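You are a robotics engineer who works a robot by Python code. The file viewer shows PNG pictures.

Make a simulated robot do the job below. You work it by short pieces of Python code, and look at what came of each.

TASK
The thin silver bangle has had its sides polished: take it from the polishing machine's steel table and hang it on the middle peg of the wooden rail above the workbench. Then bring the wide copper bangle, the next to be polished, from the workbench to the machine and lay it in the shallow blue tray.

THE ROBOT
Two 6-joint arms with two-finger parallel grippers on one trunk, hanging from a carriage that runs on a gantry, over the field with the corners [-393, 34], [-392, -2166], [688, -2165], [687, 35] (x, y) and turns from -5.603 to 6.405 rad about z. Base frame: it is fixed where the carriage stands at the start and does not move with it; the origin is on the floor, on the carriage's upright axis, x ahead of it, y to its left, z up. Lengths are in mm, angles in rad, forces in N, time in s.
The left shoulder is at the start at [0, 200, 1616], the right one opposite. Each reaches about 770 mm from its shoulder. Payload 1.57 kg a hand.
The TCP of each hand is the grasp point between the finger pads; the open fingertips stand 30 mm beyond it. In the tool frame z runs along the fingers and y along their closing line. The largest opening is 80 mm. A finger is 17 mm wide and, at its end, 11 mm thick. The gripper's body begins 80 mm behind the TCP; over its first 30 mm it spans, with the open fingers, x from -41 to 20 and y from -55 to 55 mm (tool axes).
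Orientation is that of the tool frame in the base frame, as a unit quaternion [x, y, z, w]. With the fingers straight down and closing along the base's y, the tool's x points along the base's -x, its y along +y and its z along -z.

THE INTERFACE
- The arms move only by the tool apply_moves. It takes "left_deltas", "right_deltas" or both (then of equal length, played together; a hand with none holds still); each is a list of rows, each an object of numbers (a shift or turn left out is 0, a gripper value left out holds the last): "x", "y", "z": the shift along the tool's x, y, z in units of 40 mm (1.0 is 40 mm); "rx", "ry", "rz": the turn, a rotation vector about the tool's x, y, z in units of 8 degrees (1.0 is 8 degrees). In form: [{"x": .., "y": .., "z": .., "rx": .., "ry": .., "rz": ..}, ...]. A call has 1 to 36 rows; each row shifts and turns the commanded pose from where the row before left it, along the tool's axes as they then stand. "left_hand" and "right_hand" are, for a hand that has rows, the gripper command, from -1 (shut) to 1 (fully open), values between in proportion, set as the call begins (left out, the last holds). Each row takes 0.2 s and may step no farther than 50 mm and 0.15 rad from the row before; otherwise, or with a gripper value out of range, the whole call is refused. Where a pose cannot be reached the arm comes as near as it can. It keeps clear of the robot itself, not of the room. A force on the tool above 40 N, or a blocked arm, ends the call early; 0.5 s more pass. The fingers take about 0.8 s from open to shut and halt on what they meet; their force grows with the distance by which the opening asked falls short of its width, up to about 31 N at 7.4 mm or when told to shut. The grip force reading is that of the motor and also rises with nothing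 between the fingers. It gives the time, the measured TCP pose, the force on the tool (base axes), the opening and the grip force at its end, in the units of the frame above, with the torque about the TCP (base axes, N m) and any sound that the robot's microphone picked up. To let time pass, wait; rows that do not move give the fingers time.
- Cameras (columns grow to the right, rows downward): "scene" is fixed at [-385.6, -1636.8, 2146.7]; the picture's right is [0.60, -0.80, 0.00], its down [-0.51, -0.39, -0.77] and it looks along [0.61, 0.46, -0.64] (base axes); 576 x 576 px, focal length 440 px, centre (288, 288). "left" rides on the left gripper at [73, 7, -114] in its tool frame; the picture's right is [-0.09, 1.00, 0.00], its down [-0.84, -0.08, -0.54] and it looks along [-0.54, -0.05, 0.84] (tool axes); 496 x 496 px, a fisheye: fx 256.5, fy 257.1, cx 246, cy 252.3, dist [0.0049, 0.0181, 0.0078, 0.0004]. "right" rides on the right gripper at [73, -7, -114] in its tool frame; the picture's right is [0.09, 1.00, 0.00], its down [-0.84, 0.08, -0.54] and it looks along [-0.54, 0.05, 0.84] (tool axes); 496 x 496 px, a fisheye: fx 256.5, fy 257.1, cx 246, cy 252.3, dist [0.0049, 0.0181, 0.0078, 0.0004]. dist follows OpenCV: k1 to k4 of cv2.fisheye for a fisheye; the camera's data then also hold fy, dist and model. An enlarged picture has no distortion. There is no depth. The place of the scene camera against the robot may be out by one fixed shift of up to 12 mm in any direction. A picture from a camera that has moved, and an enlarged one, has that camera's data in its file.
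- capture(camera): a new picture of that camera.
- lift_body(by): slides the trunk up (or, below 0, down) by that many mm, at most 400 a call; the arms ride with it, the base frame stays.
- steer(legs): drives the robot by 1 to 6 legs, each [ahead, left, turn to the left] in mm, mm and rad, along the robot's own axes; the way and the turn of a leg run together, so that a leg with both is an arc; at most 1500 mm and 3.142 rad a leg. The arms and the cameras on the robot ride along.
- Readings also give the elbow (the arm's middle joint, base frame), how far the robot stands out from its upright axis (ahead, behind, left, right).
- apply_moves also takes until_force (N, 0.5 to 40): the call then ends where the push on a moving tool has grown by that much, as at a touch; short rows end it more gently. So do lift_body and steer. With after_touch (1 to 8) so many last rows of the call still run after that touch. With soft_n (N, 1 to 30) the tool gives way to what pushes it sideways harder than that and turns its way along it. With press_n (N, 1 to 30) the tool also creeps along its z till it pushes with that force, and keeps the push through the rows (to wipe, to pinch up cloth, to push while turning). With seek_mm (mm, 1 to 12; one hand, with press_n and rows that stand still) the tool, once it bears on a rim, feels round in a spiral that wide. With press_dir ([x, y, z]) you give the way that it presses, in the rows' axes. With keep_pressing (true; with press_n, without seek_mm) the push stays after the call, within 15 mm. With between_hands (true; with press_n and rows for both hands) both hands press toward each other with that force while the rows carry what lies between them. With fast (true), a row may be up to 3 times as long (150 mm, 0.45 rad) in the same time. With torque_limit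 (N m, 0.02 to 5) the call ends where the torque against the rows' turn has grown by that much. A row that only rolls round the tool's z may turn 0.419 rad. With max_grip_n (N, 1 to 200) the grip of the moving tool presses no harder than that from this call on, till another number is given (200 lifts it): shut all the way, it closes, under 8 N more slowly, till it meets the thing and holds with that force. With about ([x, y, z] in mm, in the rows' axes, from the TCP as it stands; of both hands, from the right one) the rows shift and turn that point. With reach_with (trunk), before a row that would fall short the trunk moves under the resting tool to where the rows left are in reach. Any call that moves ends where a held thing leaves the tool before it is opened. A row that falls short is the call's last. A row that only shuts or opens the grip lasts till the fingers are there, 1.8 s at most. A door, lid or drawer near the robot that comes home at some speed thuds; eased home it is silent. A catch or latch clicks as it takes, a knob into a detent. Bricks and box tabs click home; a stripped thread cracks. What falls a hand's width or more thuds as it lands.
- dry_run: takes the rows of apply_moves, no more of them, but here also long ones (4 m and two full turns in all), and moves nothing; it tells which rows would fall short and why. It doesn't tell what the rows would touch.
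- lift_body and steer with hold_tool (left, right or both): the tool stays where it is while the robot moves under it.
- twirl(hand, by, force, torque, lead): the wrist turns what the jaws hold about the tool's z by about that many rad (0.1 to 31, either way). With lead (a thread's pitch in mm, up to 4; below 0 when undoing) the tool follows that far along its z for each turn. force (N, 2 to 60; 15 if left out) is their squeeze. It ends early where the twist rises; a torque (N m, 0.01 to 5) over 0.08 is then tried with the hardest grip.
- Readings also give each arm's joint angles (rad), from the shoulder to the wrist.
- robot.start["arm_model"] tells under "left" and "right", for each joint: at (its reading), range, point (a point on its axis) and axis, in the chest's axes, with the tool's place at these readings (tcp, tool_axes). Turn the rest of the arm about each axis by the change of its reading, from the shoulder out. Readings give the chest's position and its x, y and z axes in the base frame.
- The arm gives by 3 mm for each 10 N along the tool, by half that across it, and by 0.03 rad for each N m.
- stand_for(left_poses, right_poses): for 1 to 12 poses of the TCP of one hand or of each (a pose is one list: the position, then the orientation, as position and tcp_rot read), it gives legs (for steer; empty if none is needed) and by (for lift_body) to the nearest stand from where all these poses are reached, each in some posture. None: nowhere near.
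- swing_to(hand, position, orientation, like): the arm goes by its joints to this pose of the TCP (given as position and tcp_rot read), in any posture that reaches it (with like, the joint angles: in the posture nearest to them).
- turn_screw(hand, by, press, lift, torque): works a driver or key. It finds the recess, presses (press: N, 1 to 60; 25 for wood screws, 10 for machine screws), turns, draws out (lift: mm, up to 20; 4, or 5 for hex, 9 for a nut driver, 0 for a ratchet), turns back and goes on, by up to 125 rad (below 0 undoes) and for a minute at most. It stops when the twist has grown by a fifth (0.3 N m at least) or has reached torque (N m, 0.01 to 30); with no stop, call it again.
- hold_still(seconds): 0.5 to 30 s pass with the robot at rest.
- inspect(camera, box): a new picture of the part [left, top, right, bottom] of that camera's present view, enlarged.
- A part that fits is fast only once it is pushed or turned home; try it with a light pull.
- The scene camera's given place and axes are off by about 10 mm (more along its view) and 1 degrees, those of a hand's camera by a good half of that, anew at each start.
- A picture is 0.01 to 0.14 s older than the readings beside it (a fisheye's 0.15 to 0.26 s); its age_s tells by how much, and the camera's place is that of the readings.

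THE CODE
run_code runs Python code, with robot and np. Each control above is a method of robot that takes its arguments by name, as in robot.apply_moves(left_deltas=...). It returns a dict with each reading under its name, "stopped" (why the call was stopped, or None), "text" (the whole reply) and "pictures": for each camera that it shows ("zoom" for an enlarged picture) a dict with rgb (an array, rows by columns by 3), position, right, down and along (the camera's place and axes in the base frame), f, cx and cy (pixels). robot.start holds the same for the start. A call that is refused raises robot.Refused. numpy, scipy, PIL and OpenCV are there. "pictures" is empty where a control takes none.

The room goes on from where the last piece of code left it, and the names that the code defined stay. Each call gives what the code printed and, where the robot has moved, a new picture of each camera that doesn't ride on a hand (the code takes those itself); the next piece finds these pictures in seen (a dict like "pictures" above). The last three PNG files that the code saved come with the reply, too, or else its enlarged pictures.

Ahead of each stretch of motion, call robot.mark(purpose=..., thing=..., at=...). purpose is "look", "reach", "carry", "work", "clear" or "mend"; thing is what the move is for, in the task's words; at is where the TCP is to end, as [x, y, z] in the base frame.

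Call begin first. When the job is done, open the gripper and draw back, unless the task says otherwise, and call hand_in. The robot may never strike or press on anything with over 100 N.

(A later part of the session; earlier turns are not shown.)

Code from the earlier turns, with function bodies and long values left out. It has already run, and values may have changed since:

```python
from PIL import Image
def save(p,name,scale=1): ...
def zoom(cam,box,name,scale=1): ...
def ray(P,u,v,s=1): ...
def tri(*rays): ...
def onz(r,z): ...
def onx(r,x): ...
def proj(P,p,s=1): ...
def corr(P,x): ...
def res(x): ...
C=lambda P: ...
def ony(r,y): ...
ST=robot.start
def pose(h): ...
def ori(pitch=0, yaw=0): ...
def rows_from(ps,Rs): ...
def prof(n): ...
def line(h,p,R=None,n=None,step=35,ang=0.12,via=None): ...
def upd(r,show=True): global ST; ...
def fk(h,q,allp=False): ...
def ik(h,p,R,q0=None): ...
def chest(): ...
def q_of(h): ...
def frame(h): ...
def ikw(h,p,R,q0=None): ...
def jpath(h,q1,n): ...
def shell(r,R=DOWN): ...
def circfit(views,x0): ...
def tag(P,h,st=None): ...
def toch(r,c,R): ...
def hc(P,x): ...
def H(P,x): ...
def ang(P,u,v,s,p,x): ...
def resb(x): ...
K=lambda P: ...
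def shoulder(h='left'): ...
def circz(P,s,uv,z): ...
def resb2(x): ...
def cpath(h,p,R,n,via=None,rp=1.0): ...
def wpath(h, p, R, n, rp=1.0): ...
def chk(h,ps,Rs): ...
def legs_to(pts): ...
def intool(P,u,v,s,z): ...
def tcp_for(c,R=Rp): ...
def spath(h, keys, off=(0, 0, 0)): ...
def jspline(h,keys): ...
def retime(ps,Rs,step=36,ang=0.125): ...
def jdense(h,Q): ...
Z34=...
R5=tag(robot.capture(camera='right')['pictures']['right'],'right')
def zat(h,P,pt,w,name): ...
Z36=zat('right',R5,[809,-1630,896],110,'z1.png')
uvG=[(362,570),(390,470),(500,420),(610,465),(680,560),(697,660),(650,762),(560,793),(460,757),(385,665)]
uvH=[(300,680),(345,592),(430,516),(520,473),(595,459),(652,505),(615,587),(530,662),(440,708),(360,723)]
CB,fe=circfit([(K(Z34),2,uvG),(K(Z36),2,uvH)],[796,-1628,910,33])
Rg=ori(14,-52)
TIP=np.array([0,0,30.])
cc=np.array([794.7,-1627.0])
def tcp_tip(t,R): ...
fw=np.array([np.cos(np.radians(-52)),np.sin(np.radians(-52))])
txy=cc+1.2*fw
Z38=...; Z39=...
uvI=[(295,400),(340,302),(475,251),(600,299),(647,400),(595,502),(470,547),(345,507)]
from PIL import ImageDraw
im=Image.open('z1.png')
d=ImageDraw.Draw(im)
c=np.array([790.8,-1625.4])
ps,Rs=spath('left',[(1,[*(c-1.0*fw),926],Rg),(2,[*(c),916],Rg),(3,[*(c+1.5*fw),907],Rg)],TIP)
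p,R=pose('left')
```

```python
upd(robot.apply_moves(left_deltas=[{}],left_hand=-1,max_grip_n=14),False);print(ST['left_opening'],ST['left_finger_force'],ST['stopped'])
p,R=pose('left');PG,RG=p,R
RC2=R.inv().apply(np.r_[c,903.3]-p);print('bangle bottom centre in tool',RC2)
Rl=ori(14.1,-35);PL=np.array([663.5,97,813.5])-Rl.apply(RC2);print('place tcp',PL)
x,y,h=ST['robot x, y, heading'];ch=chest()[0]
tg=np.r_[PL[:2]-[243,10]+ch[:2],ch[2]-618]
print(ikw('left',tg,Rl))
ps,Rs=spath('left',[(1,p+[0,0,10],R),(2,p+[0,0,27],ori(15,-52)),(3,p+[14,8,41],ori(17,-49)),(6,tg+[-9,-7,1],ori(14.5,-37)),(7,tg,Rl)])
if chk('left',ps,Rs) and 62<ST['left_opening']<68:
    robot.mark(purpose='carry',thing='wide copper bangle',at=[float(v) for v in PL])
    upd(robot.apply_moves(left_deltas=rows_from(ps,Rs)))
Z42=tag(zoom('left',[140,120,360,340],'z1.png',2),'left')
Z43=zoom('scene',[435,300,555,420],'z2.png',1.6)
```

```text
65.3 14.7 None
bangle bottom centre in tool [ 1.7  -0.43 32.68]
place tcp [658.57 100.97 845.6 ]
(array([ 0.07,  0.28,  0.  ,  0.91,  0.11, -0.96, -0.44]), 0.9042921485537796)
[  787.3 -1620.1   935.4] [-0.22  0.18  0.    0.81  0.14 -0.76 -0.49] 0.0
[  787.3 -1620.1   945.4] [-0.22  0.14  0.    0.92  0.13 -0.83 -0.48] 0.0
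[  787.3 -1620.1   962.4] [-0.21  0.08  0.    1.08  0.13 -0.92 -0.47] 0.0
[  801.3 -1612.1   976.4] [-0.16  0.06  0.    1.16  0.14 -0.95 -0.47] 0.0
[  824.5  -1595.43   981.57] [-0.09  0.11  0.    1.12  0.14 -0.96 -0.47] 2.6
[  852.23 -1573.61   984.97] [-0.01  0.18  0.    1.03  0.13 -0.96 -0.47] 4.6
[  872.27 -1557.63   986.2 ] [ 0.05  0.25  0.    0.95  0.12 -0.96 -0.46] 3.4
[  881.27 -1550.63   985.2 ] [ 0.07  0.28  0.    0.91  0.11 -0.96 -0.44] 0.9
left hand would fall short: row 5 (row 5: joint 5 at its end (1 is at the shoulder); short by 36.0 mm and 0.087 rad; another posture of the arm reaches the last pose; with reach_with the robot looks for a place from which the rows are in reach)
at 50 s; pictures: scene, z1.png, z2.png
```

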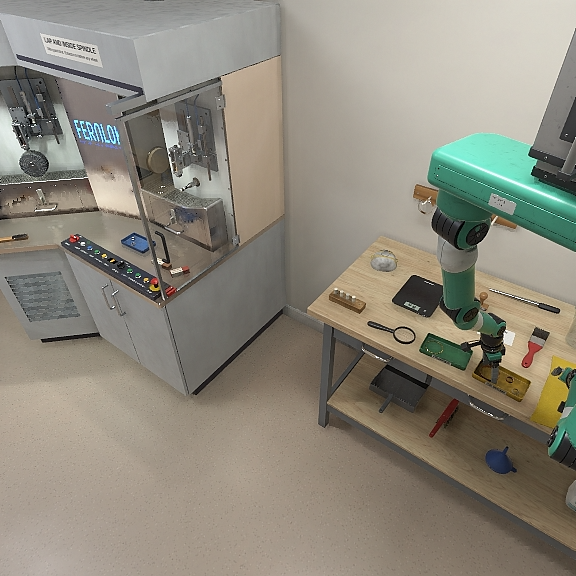

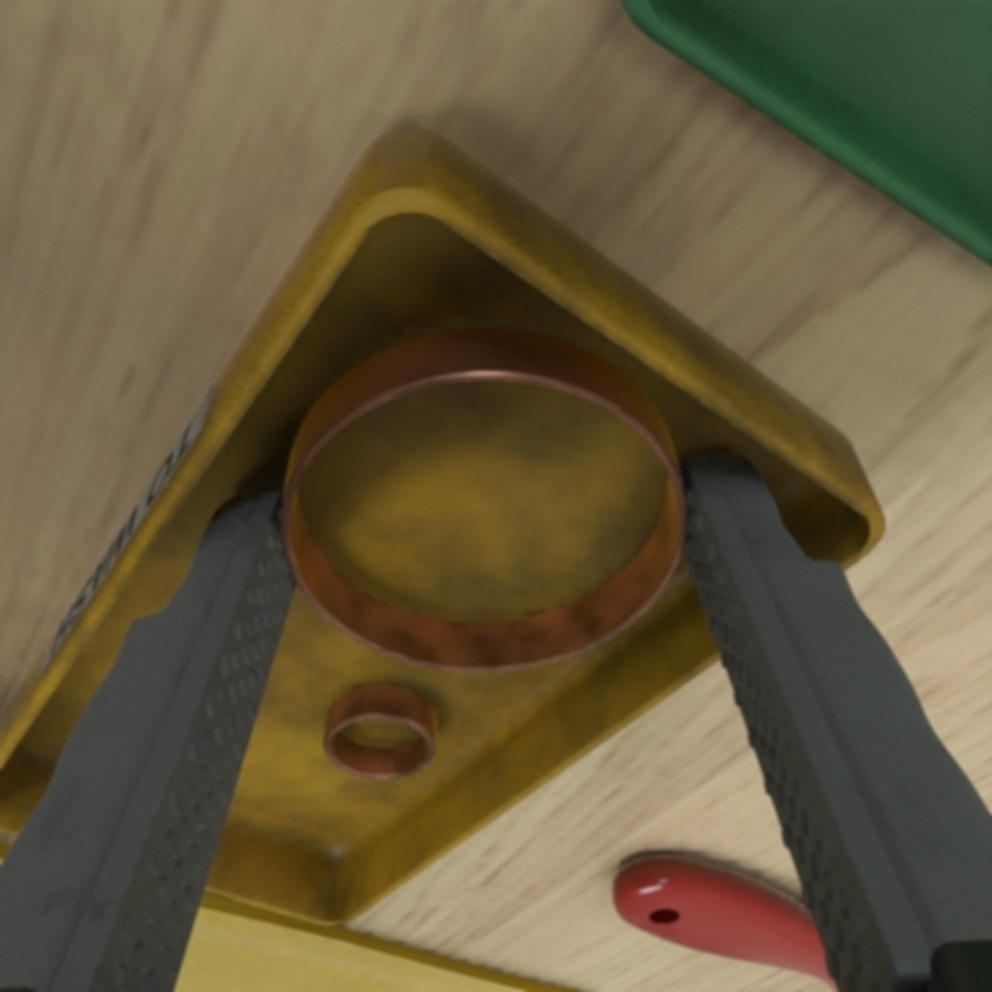

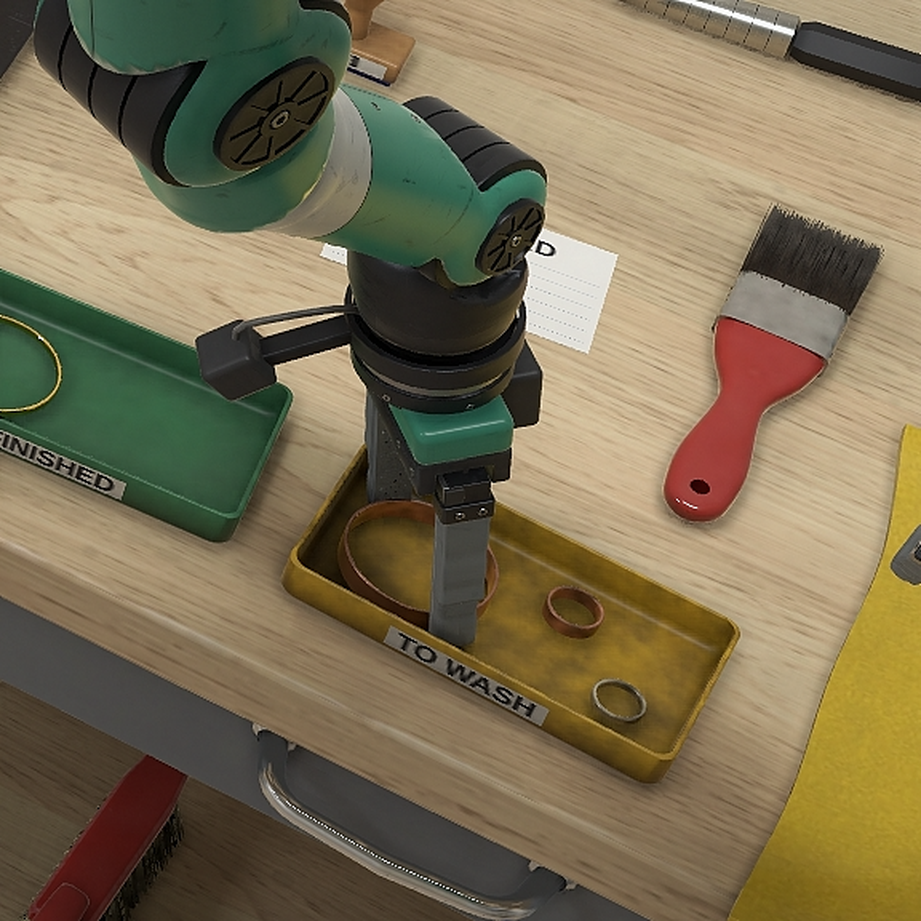

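```python
tg[2]=ch[2]-621
ps,Rs=spath('left',[(1,p+[0,0,10],R),(2,p+[0,0,27],ori(15,-52)),(3,p+[14,8,38],ori(17,-49)),(5,tg+[-28,-22,-1],ori(16.5,-40)),(6,tg+[-8,-6,0],ori(15,-36.5)),(7,tg,Rl)])
if chk('left',ps,Rs):
    robot.mark(purpose='carry',thing='wide copper bangle',at=[float(v) for v in PL])
    upd(robot.apply_moves(left_deltas=rows_from(ps,Rs)))
Z44=tag(zoom('left',[140,120,360,340],'z1.png',2),'left')
Z43=zoom('scene',[435,300,555,420],'z2.png',1.6)
```

```text
[  787.3 -1620.1   935.4] [-0.22  0.18  0.    0.81  0.14 -0.76 -0.49] 0.0
[  787.3 -1620.1   945.4] [-0.22  0.14  0.    0.92  0.13 -0.83 -0.48] 0.0
[  787.3 -1620.1   962.4] [-0.21  0.08  0.    1.08  0.13 -0.92 -0.47] 0.0
[  801.3 -1612.1   973.4] [-0.16  0.07  0.    1.14  0.14 -0.94 -0.47] 0.0
[  826.12 -1594.01   978.45] [-0.08  0.11  0.    1.11  0.14 -0.95 -0.47] 0.0
[  853.27 -1572.63   981.2 ] [ 0.    0.17  0.    1.04  0.14 -0.95 -0.48] 0.0
[  873.27 -1556.63   982.2 ] [ 0.05  0.25  0.    0.94  0.12 -0.95 -0.46] 0.0
[  881.27 -1550.63   982.2 ] [ 0.07  0.29  0.    0.89  0.11 -0.95 -0.44] 0.0
every row is in reach
stopped None
time_s 51.7
left_position [881.3, -1552.8, 982.2]
left_tcp_rot [0.3, 0.946, -0.035, 0.117]
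left_wrist_force [0.4, 0.3, -0.1]
left_opening 65.3
left_finger_force 15.0
left_joint angles [0.061, 0.291, 0.0, 0.876, 0.108, -0.942, -0.443]
right_position [707.2, -1828.7, 1105.9]
robot x, y, heading [470.7, -1641.4, -0.286]
chest position [465.7, -1641.6, 1603.2]
stands out [402.0, 143.0, 266.0, 280.0]
{"left joints allow a turn about the tool's z of": [2.443, -3.316], 'stops so far': 1}
at 52 s; pictures: scene, z1.png, z2.png
```

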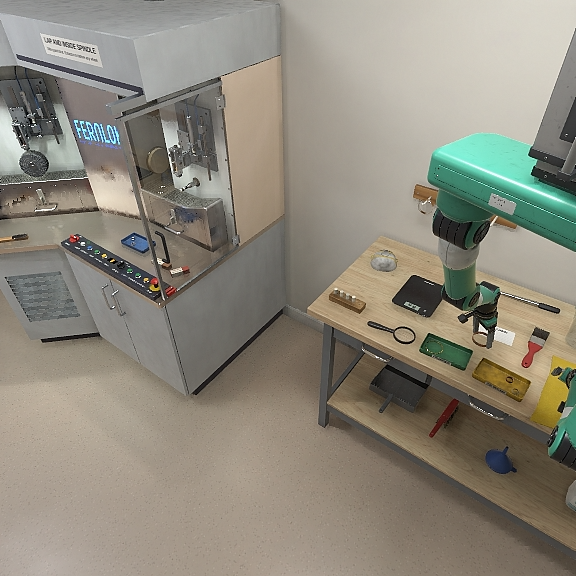

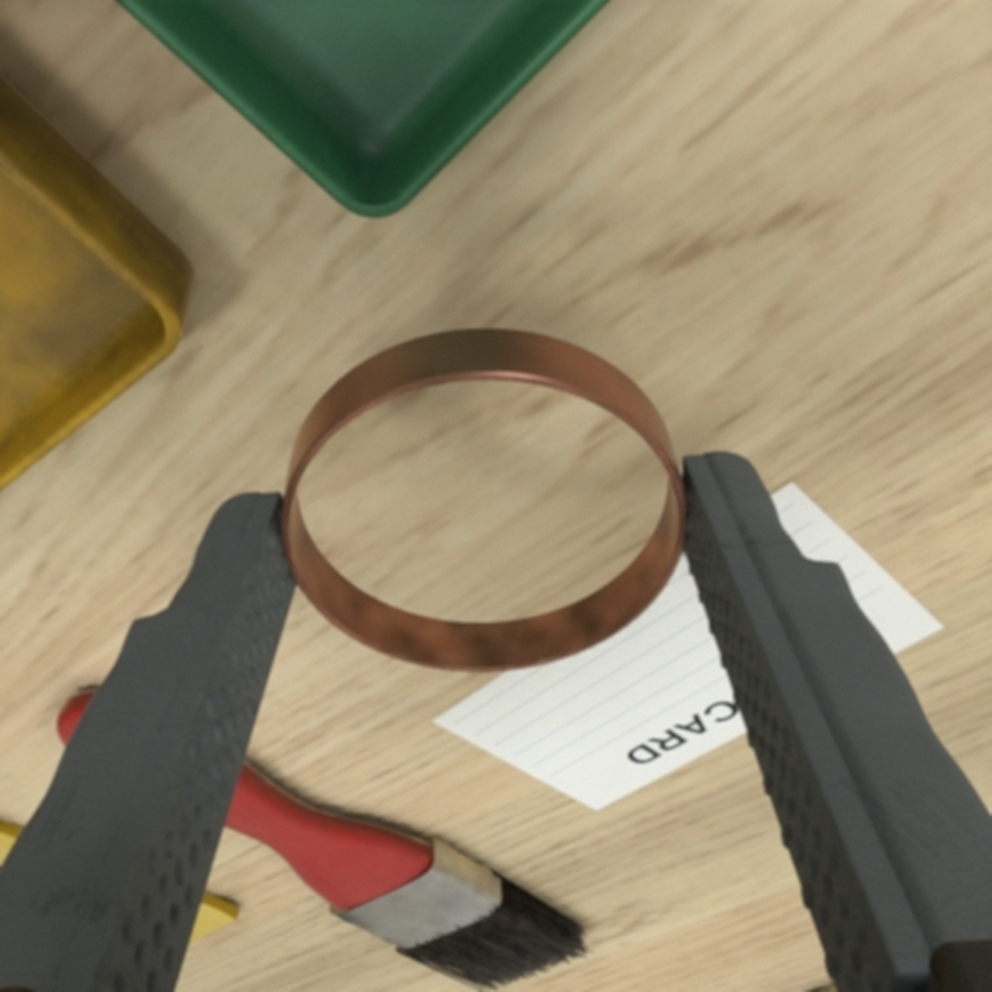

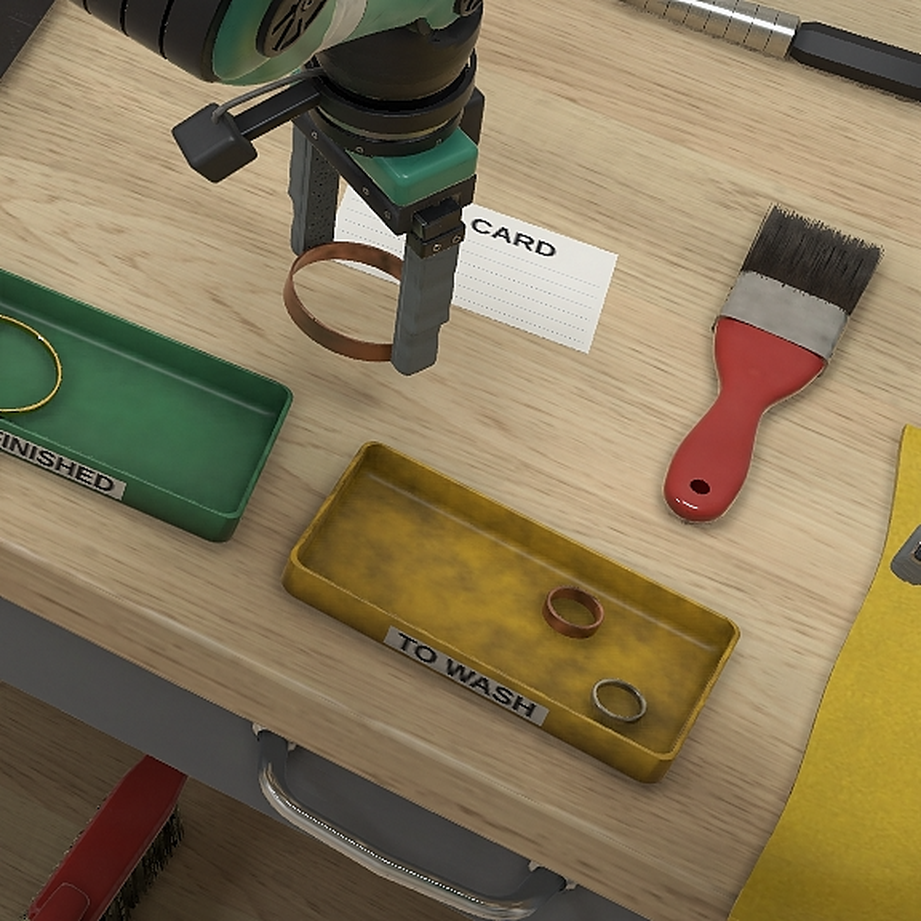

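```python
upd(robot.steer(legs=legs_to([(-90,-640),(-90,-30)])),False);print(ST['robot x, y, heading'],ST['stopped'],ST['left_opening'],ST['left_position'])
x,y,h=ST['robot x, y, heading'];d=PL[:2]-pose('left')[0][:2];gx,gy=x+d[0],y+d[1];print(gx,gy,h)
if ST['stopped'] is None and gx<256 and -0.32<h<-0.25:
    upd(robot.steer(legs=legs_to([(gx,gy)])))
Z45=tag(zoom('left',[140,120,360,340],'z1.png',2),'left')
ZH3=zoom('scene',[0,0,140,140],'z2.png',1.6)
Z46=zoom('scene',[405,155,525,275],'z3.png',1.6)
```

```text
[-85.8, -28.3, -0.297] None 65.3 [330.5, 53.8, 980.7]
242.27082093315795 18.87155475754454 -0.297
stopped None
time_s 62.8
left_position [660.2, 98.7, 982.1]
left_tcp_rot [0.307, 0.944, -0.036, 0.118]
left_wrist_force [0.8, 0.1, -0.5]
left_opening 65.3
left_finger_force 14.4
left_joint angles [0.061, 0.29, 0.0, 0.88, 0.108, -0.942, -0.44]
right_position [482.4, -175.1, 1106.2]
robot x, y, heading [247.0, 14.3, -0.3]
chest position [244.2, 15.1, 1604.0]
stands out [401.0, 143.0, 266.0, 280.0]
{'stops so far': 1}
at 63 s; pictures: scene, z1.png, z2.png, z3.png
```

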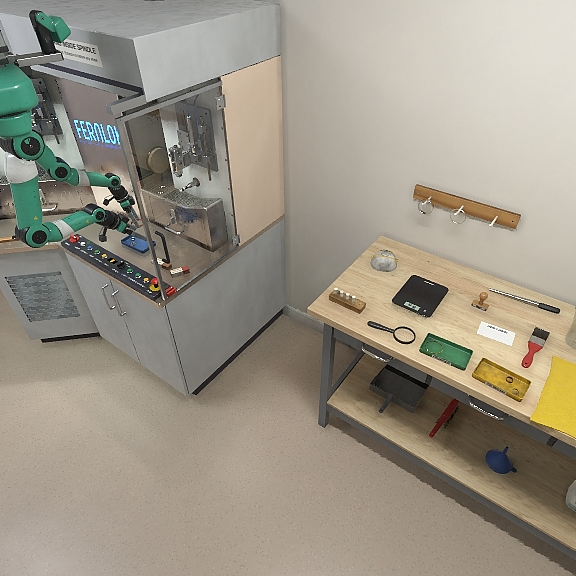

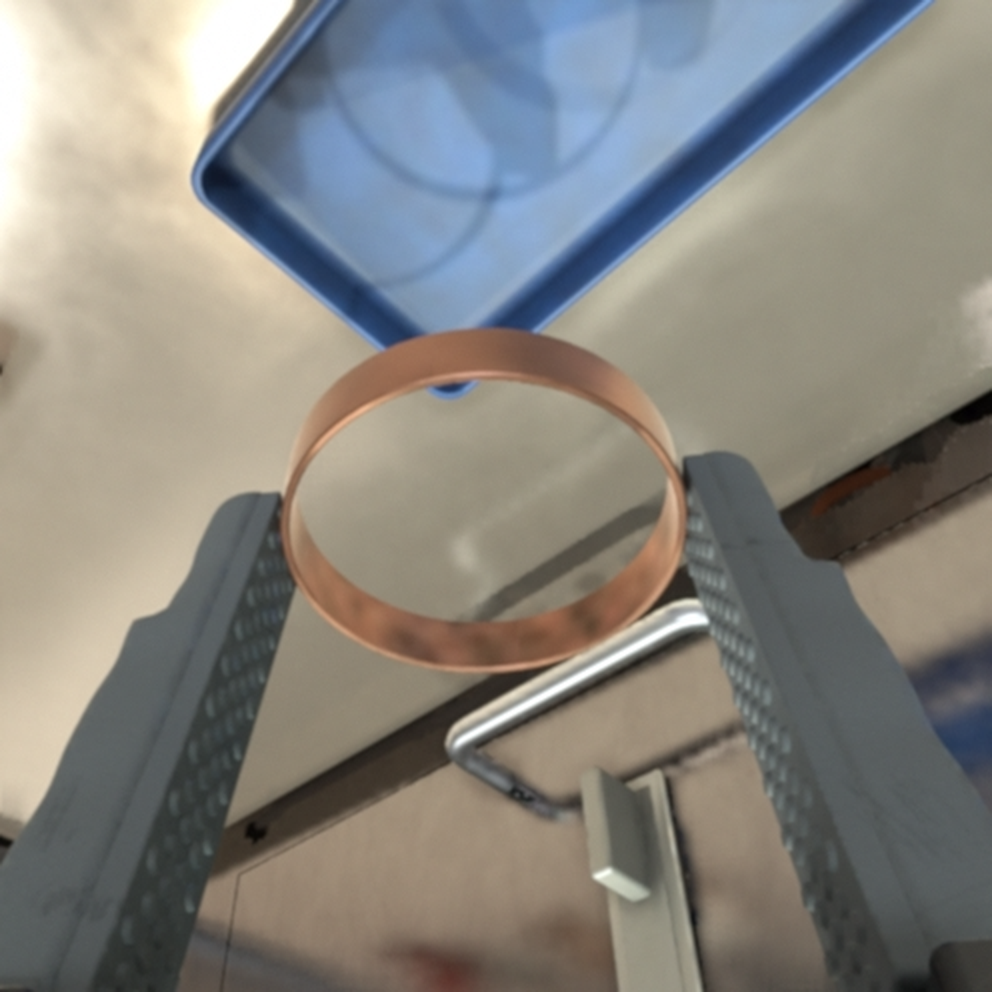

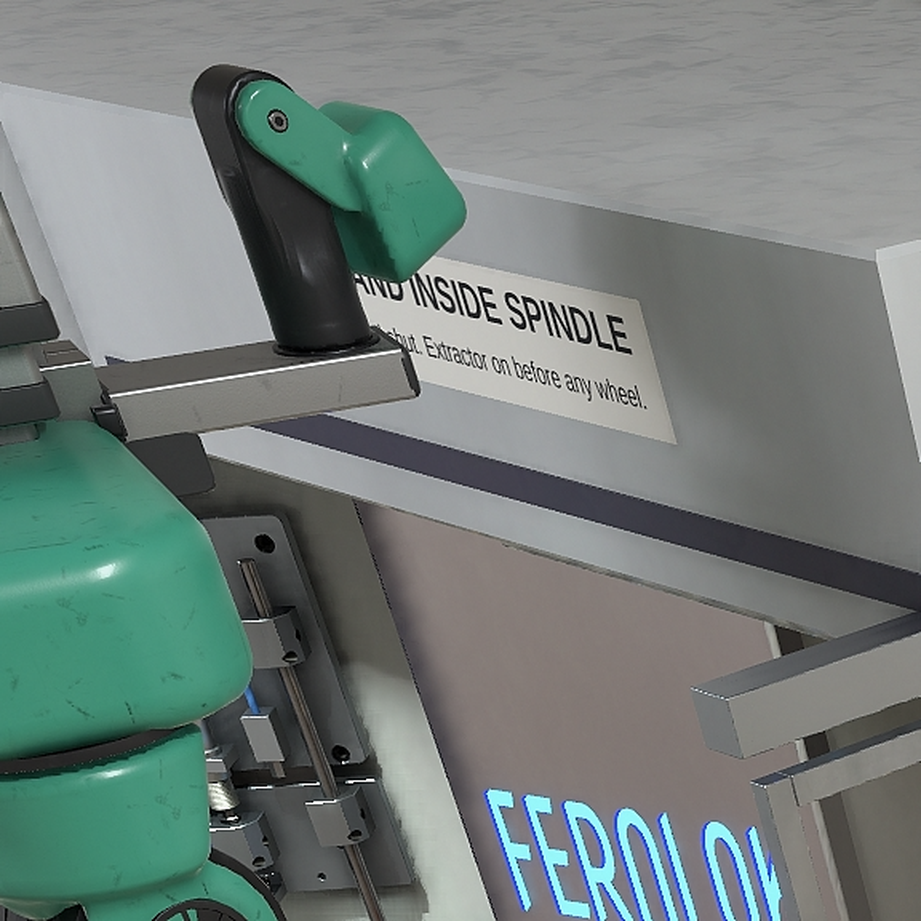

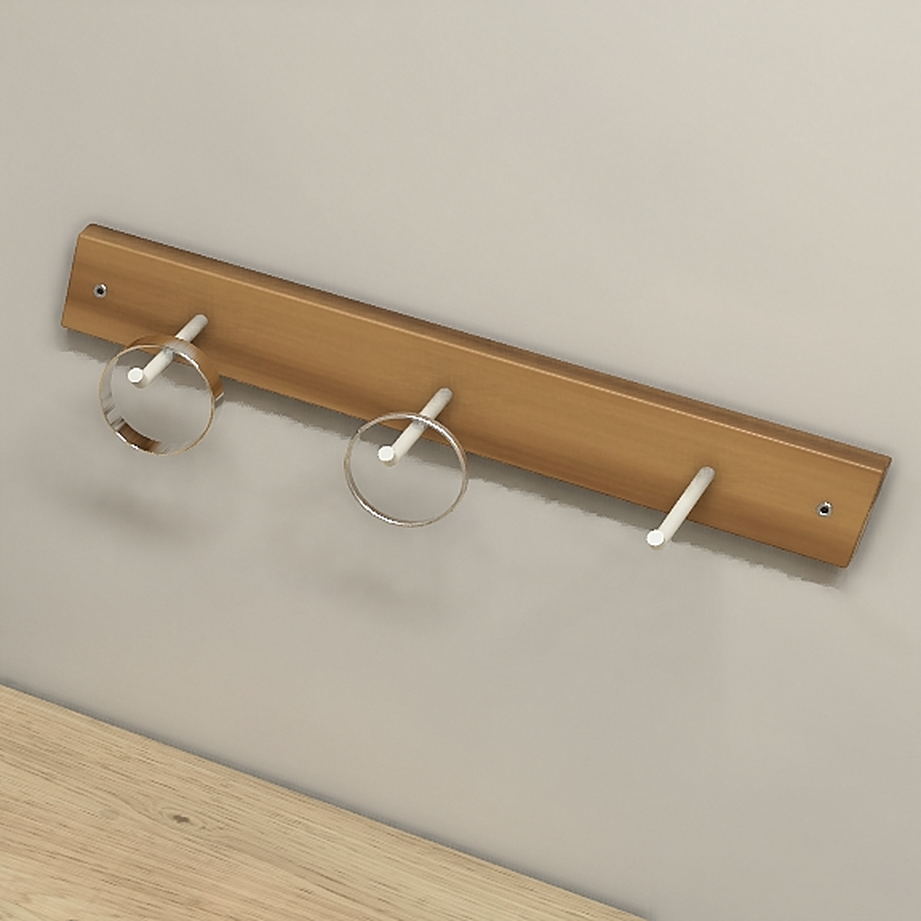

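```python
print([onz(ray(K(Z45),u,v,2),828) for u,v in((198,182),(452,396))])
upd(robot.lift_body(by=-115))
Z47=tag(zoom('left',[130,90,390,350],'z1.png',2),'left')
p,R=pose('left');print(p+R.apply(RC2))
im=Image.open('z1.png');d=ImageDraw.Draw(im)
d.line([tuple(proj(K(Z47),q,2)) for q in([619.5,47,827.5],[612,211.5,827.5],[701,214,827.5],[710,50,827.5],[619.5,47,827.5])],fill='red',width=1)
d.line([tuple(proj(K(Z47),[663.5+32.7*np.cos(a),97+32.7*np.sin(a),813.5],2)) for a in np.linspace(0,6.283,50)],fill='cyan',width=1)
for sg in(-1,1):
    d.line([tuple(proj(K(Z47),np.r_[663.5,97,828]+ori(0,-35).apply([x,sg*y,0]),2)) for x,y in((8.5,36.4),(8.5,47.4),(-8.5,47.4),(-8.5,36.4),(8.5,36.4))],fill='yellow',width=1)
im.save('z1.png')
R6=tag(robot.capture(camera='right')['pictures']['right'],'right')
Z48=zat('right',R6,[663,115,825],90,'z2.png')
print(ikw('left',PL-[0,0,3],Rl))
```

```text
[array([619.27,  43.58, 828.  ]), array([709.48,  47.37, 828.  ])]
stopped None
time_s 64.9
left_position [660.2, 97.2, 867.6]
left_tcp_rot [0.307, 0.944, -0.036, 0.118]
left_wrist_force [0.0, 0.5, -0.3]
left_opening 65.3
left_finger_force 15.0
left_joint angles [0.059, 0.29, 0.0, 0.88, 0.108, -0.941, -0.44]
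right_position [482.6, -175.6, 992.5]
robot x, y, heading [247.4, 14.4, -0.3]
chest position [243.6, 15.7, 1488.8]
stands out [401.0, 143.0, 266.0, 280.0]
{'stops so far': 1}
[665.17  93.24 835.5 ]
(array([ 0.07,  0.38,  0.  ,  0.59,  0.13, -0.75, -0.46]), 9.081334998123484e-13)
at 65 s; pictures: scene, z1.png, z2.png
```

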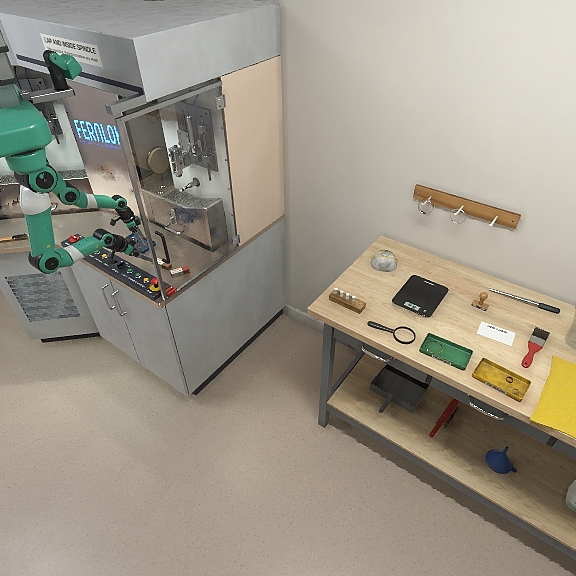

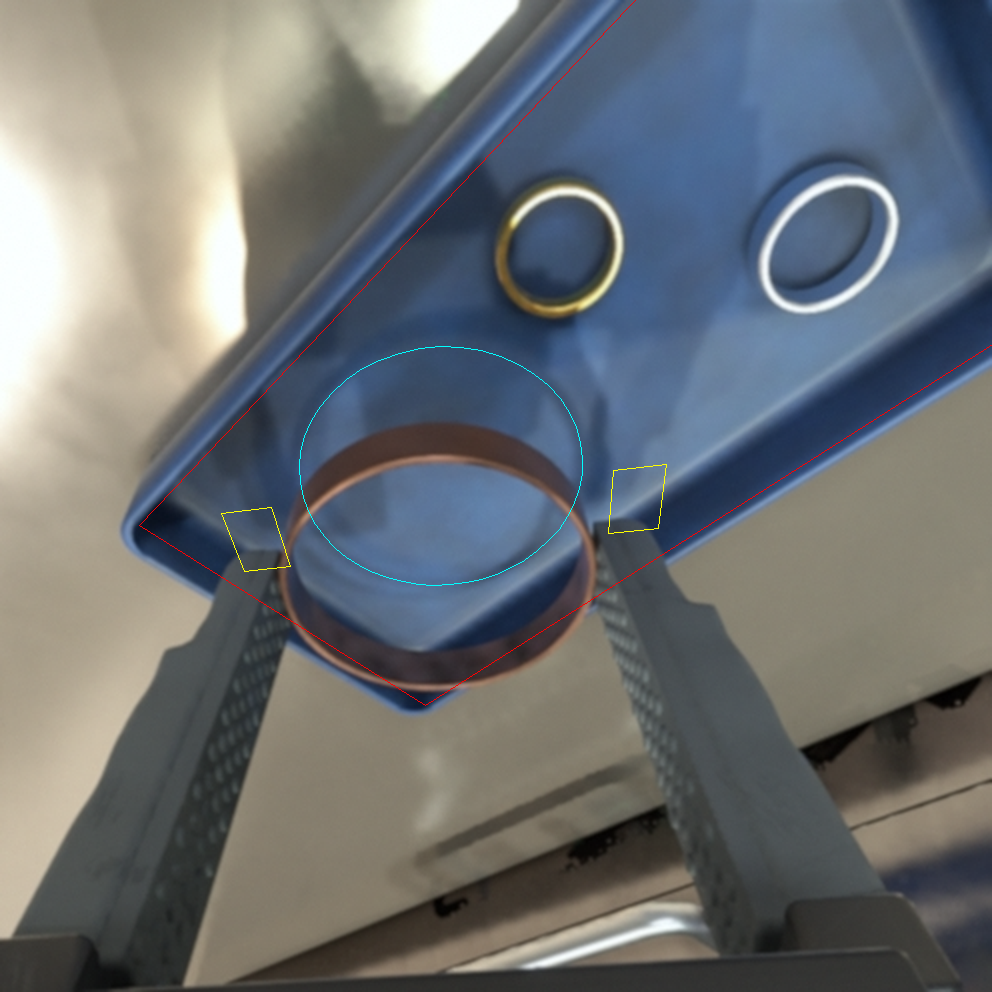

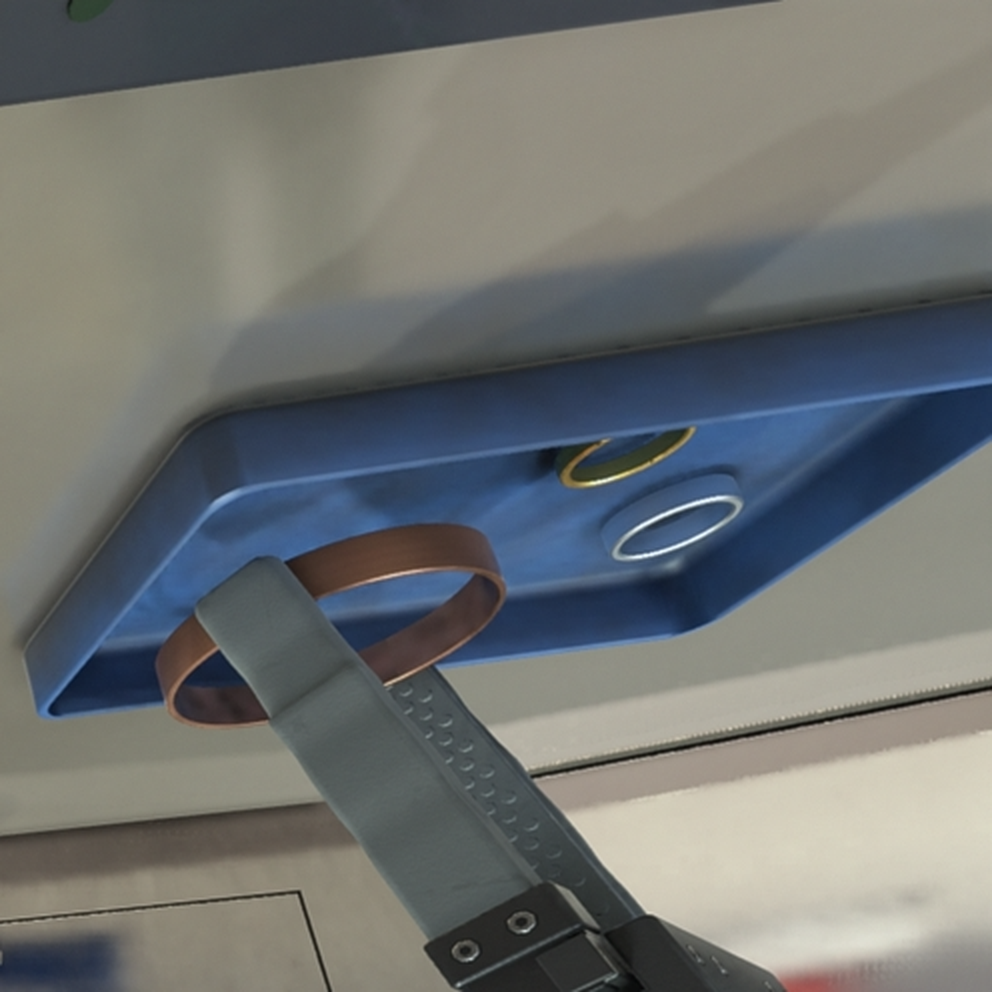

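```python
p,R=pose('left');cx=[663.5,95.5]
ps,Rs=spath('left',[(1,[*cx,827],R),(2,[*cx,818],R),(3,[*cx,816],R),(4,[*cx,814.3],R),(5,[*cx,812.8],R),(6,[*cx,811.3],R),(7,[*cx,810],R)],RC2)
upd(robot.apply_moves(left_deltas=rows_from(ps,Rs),until_force=2.5))
p,R=pose('left');print(p+R.apply(RC2))
Z49=tag(zoom('left',[130,90,390,350],'z1.png',2),'left')
Z50=zat('right',R6,[663,115,825],90,'z2.png')
```

```text
stopped stopped in row 5 (left hand): the force on the tool changed by as much as was asked; the commanded pose now lies on the row's line, as far along as the tool got
time_s 66.8
left_position [659.3, 98.8, 848.1]
left_tcp_rot [0.307, 0.944, -0.036, 0.118]
left_wrist_force [-0.7, 0.6, 0.2]
left_opening 65.3
left_finger_force 14.6
left_joint angles [0.065, 0.353, 0.0, 0.675, 0.124, -0.801, -0.466]
right_position [482.8, -175.6, 992.1]
robot x, y, heading [247.4, 14.3, -0.3]
chest position [243.6, 15.7, 1488.7]
stands out [399.0, 143.0, 267.0, 280.0]
{"left joints allow a turn about the tool's z of": [2.443, -3.491], 'stops so far': 1, 'stopped in row 5 (left hand)': "the force on the tool changed by as much as was asked; the commanded pose now lies on the row's line, as far along as the tool got"}
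[664.27  94.84 816.  ]
at 67 s; pictures: scene, z1.png, z2.png
```

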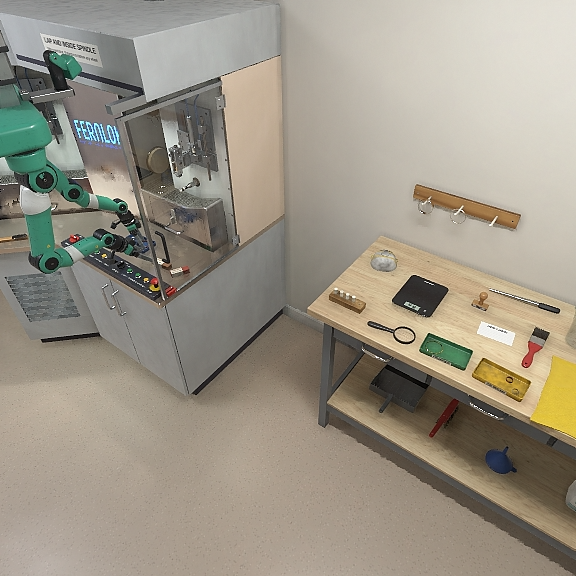

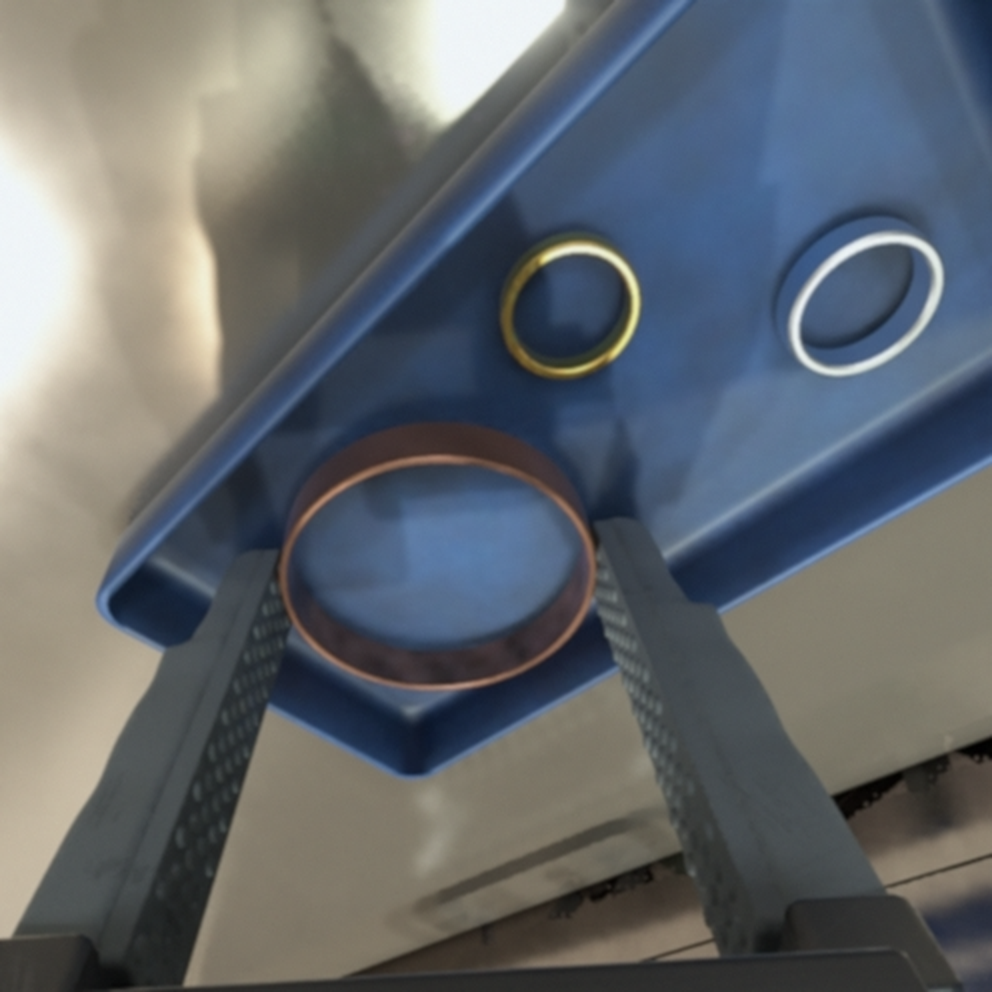

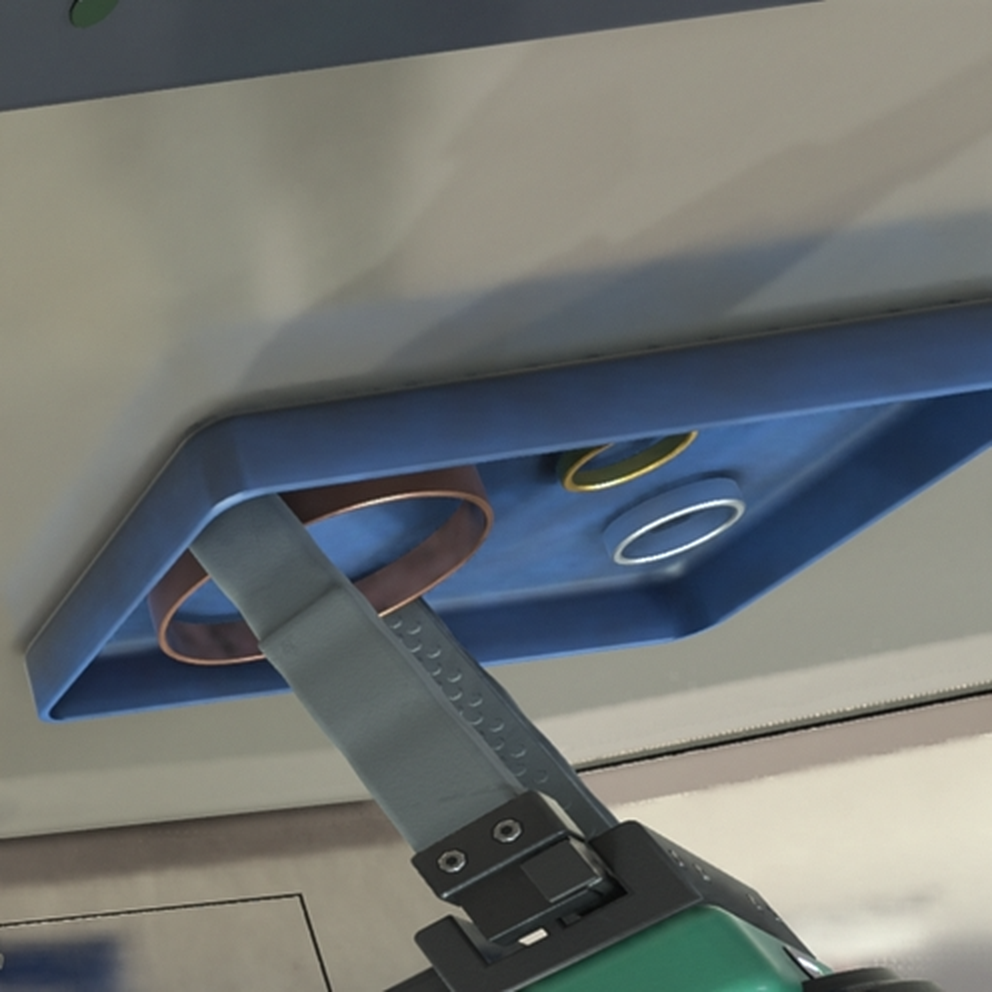

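```python
robot.mark(purpose='clear',thing='wide copper bangle',at=[590,125,1080])
upd(robot.apply_moves(left_deltas=[{}],left_hand=0.83),False);print(ST['left_opening'],ST['stopped'])
if ST['left_opening']>70:
    upd(robot.lift_body(by=90),False);print(ST['left_position'],ST['stopped'])
    Z51=tag(zoom('left',[120,20,420,320],'z1.png',2),'left')
    ps,Rs=jpath('left',[0.06,-.35,0,1.9,0.05,-.82,-.3],7)
    if chk('left',ps,Rs): upd(robot.apply_moves(left_deltas=rows_from(ps,Rs),left_hand=1))
R7=tag(robot.capture(camera='right')['pictures']['right'],'right')
Z52=zat('right',R7,[663,125,820],130,'z2.png')
Z53=zoom('scene',[286,150,576,440],'z3.png',1.6)
```

```text
73.4 None
[657.6, 99.4, 937.1] None
[657.6  99.4 937.1] [ 0.07  0.35  0.    0.68  0.12 -0.81 -0.47] 0.0
[657.17 100.28 939.94] [ 0.06  0.29  0.    0.78  0.12 -0.81 -0.45] 0.0
[654.06 102.61 949.96] [ 0.06  0.18  0.    0.97  0.1  -0.81 -0.43] 0.0
[647.38 106.   967.67] [ 0.06  0.06  0.    1.18  0.09 -0.81 -0.4 ] 0.0
[637.57 110.2  992.29] [ 0.06 -0.06  0.    1.4   0.08 -0.81 -0.37] 0.0
[ 624.96  115.12 1023.67] [ 0.06 -0.18  0.    1.61  0.07 -0.82 -0.34] 0.0
[ 611.35  120.17 1057.84] [ 0.06 -0.29  0.    1.8   0.06 -0.82 -0.31] 0.0
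[ 603.86  122.88 1076.86] [ 0.06 -0.35  0.    1.9   0.05 -0.82 -0.3 ] 0.0
every row is in reach
stopped None
time_s 71.0
left_position [604.3, 122.6, 1078.1]
left_tcp_rot [0.241, 0.902, -0.013, 0.357]
left_wrist_force [0.2, 0.2, 0.8]
left_opening 80.1
left_finger_force 0.0
left_joint angles [0.059, -0.349, 0.0, 1.901, 0.051, -0.82, -0.3]
right_position [482.6, -174.9, 1082.2]
robot x, y, heading [247.4, 14.4, -0.3]
chest position [243.9, 15.7, 1579.3]
stands out [346.0, 143.0, 266.0, 280.0]
{"left joints allow a turn about the tool's z of": [2.618, -3.316], 'stops so far': 1}
at 71 s; pictures: scene, z1.png, z2.png, z3.png
```

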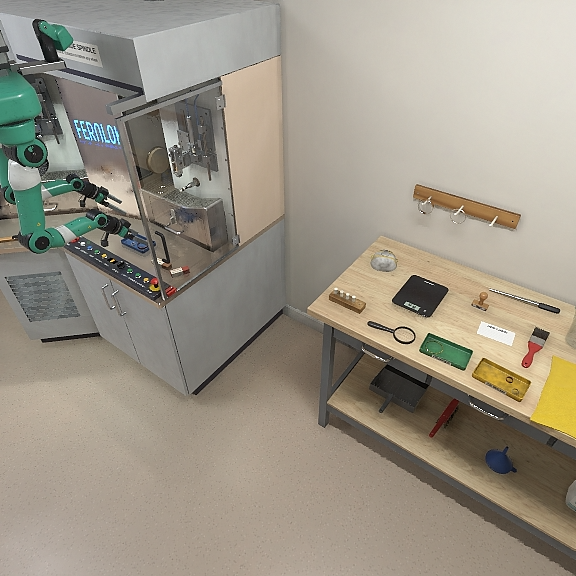

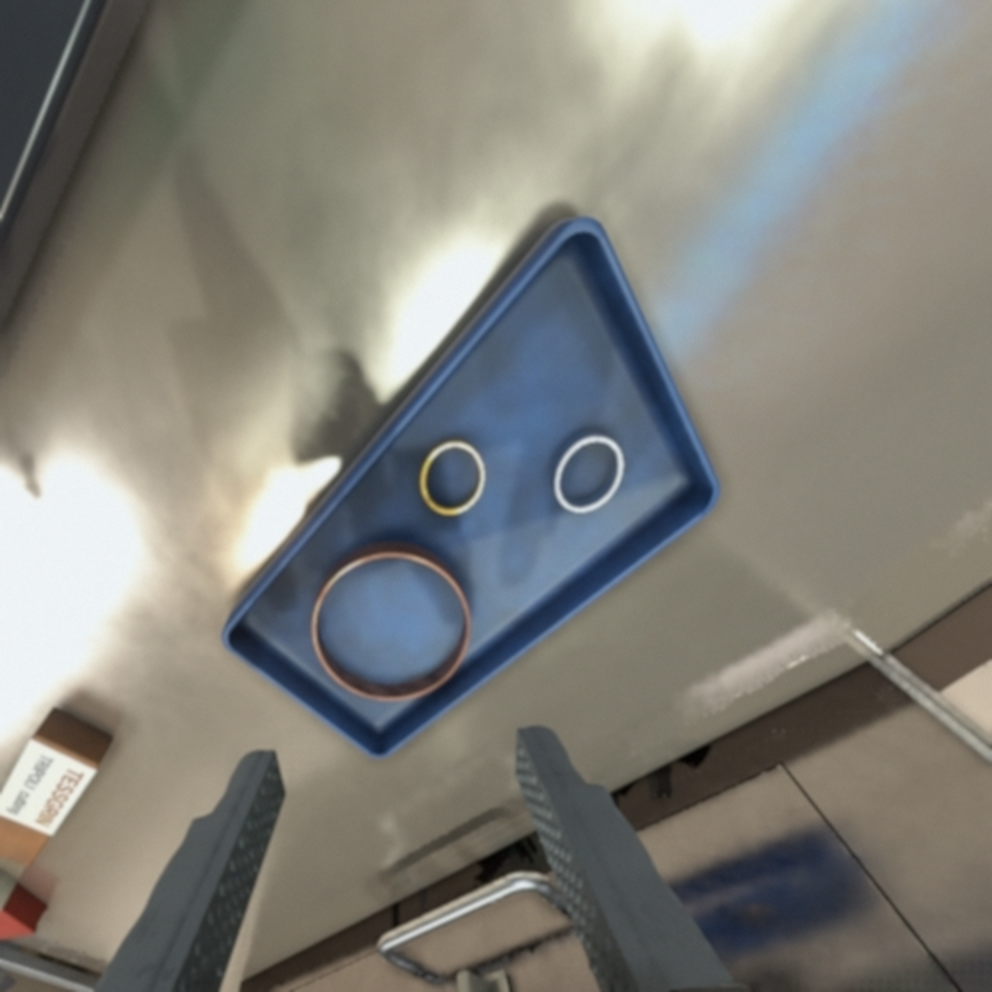

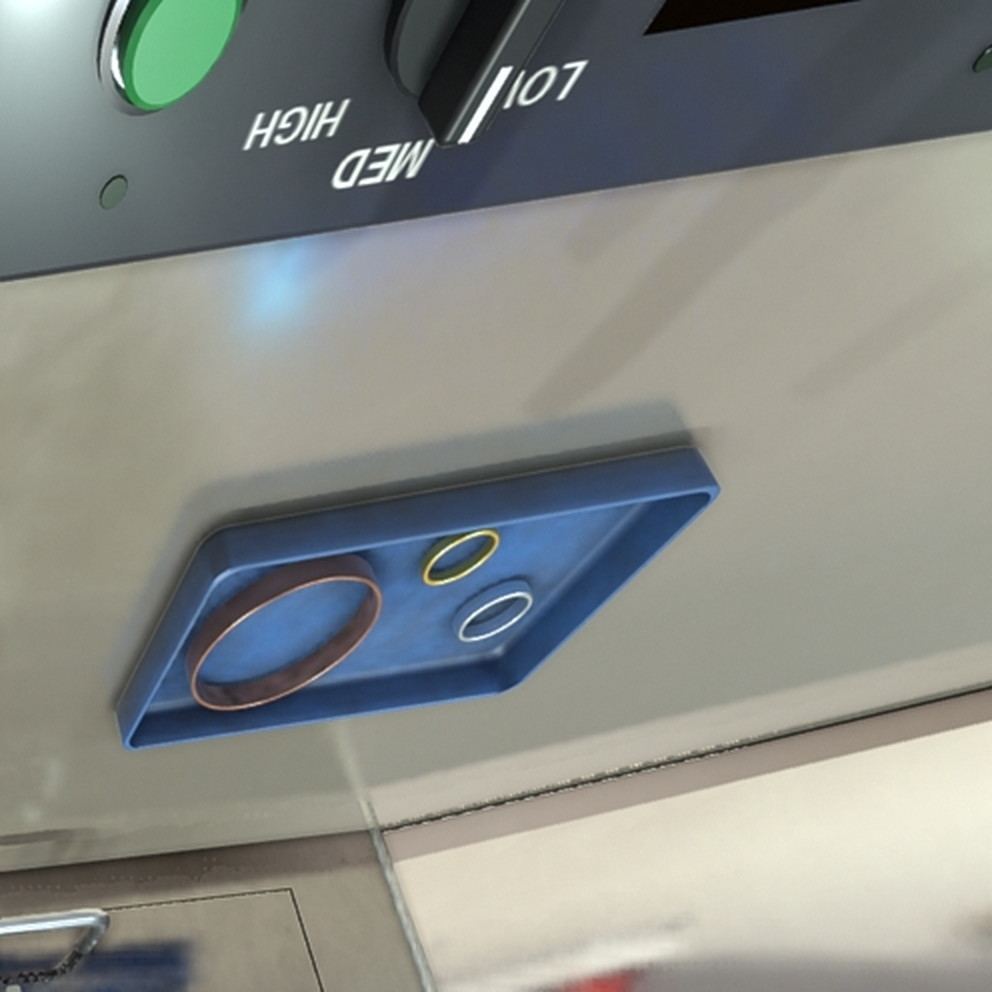

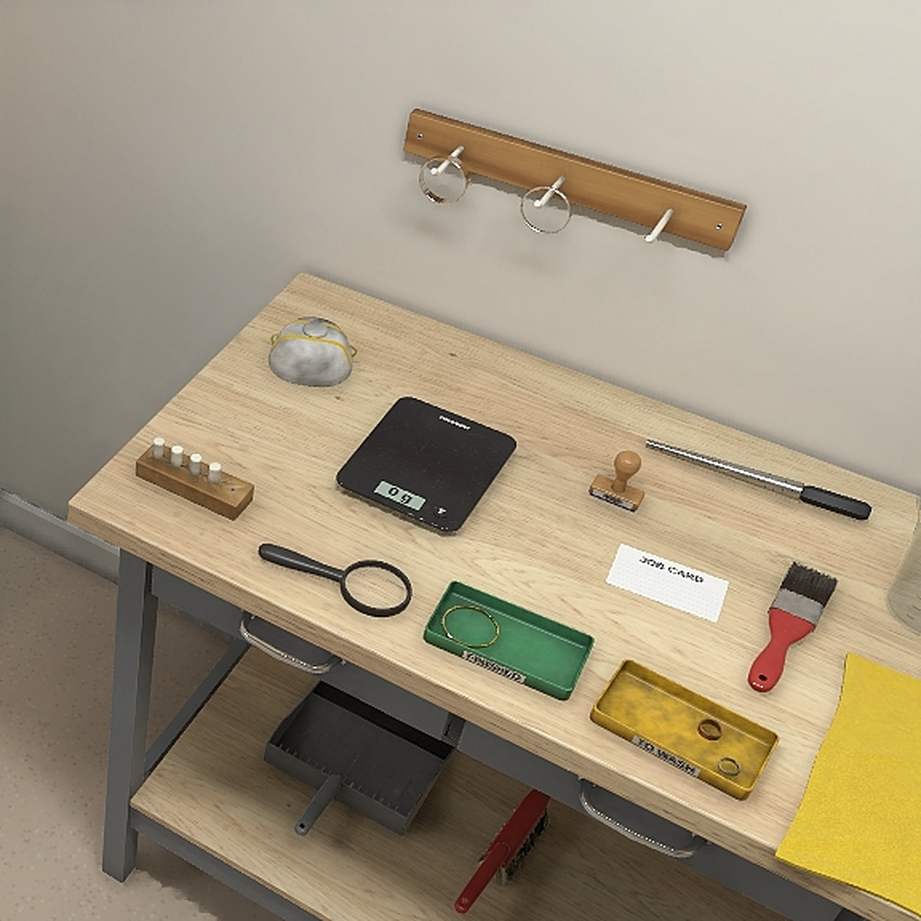

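Request:
hand_in()

```text
Handed in.
```

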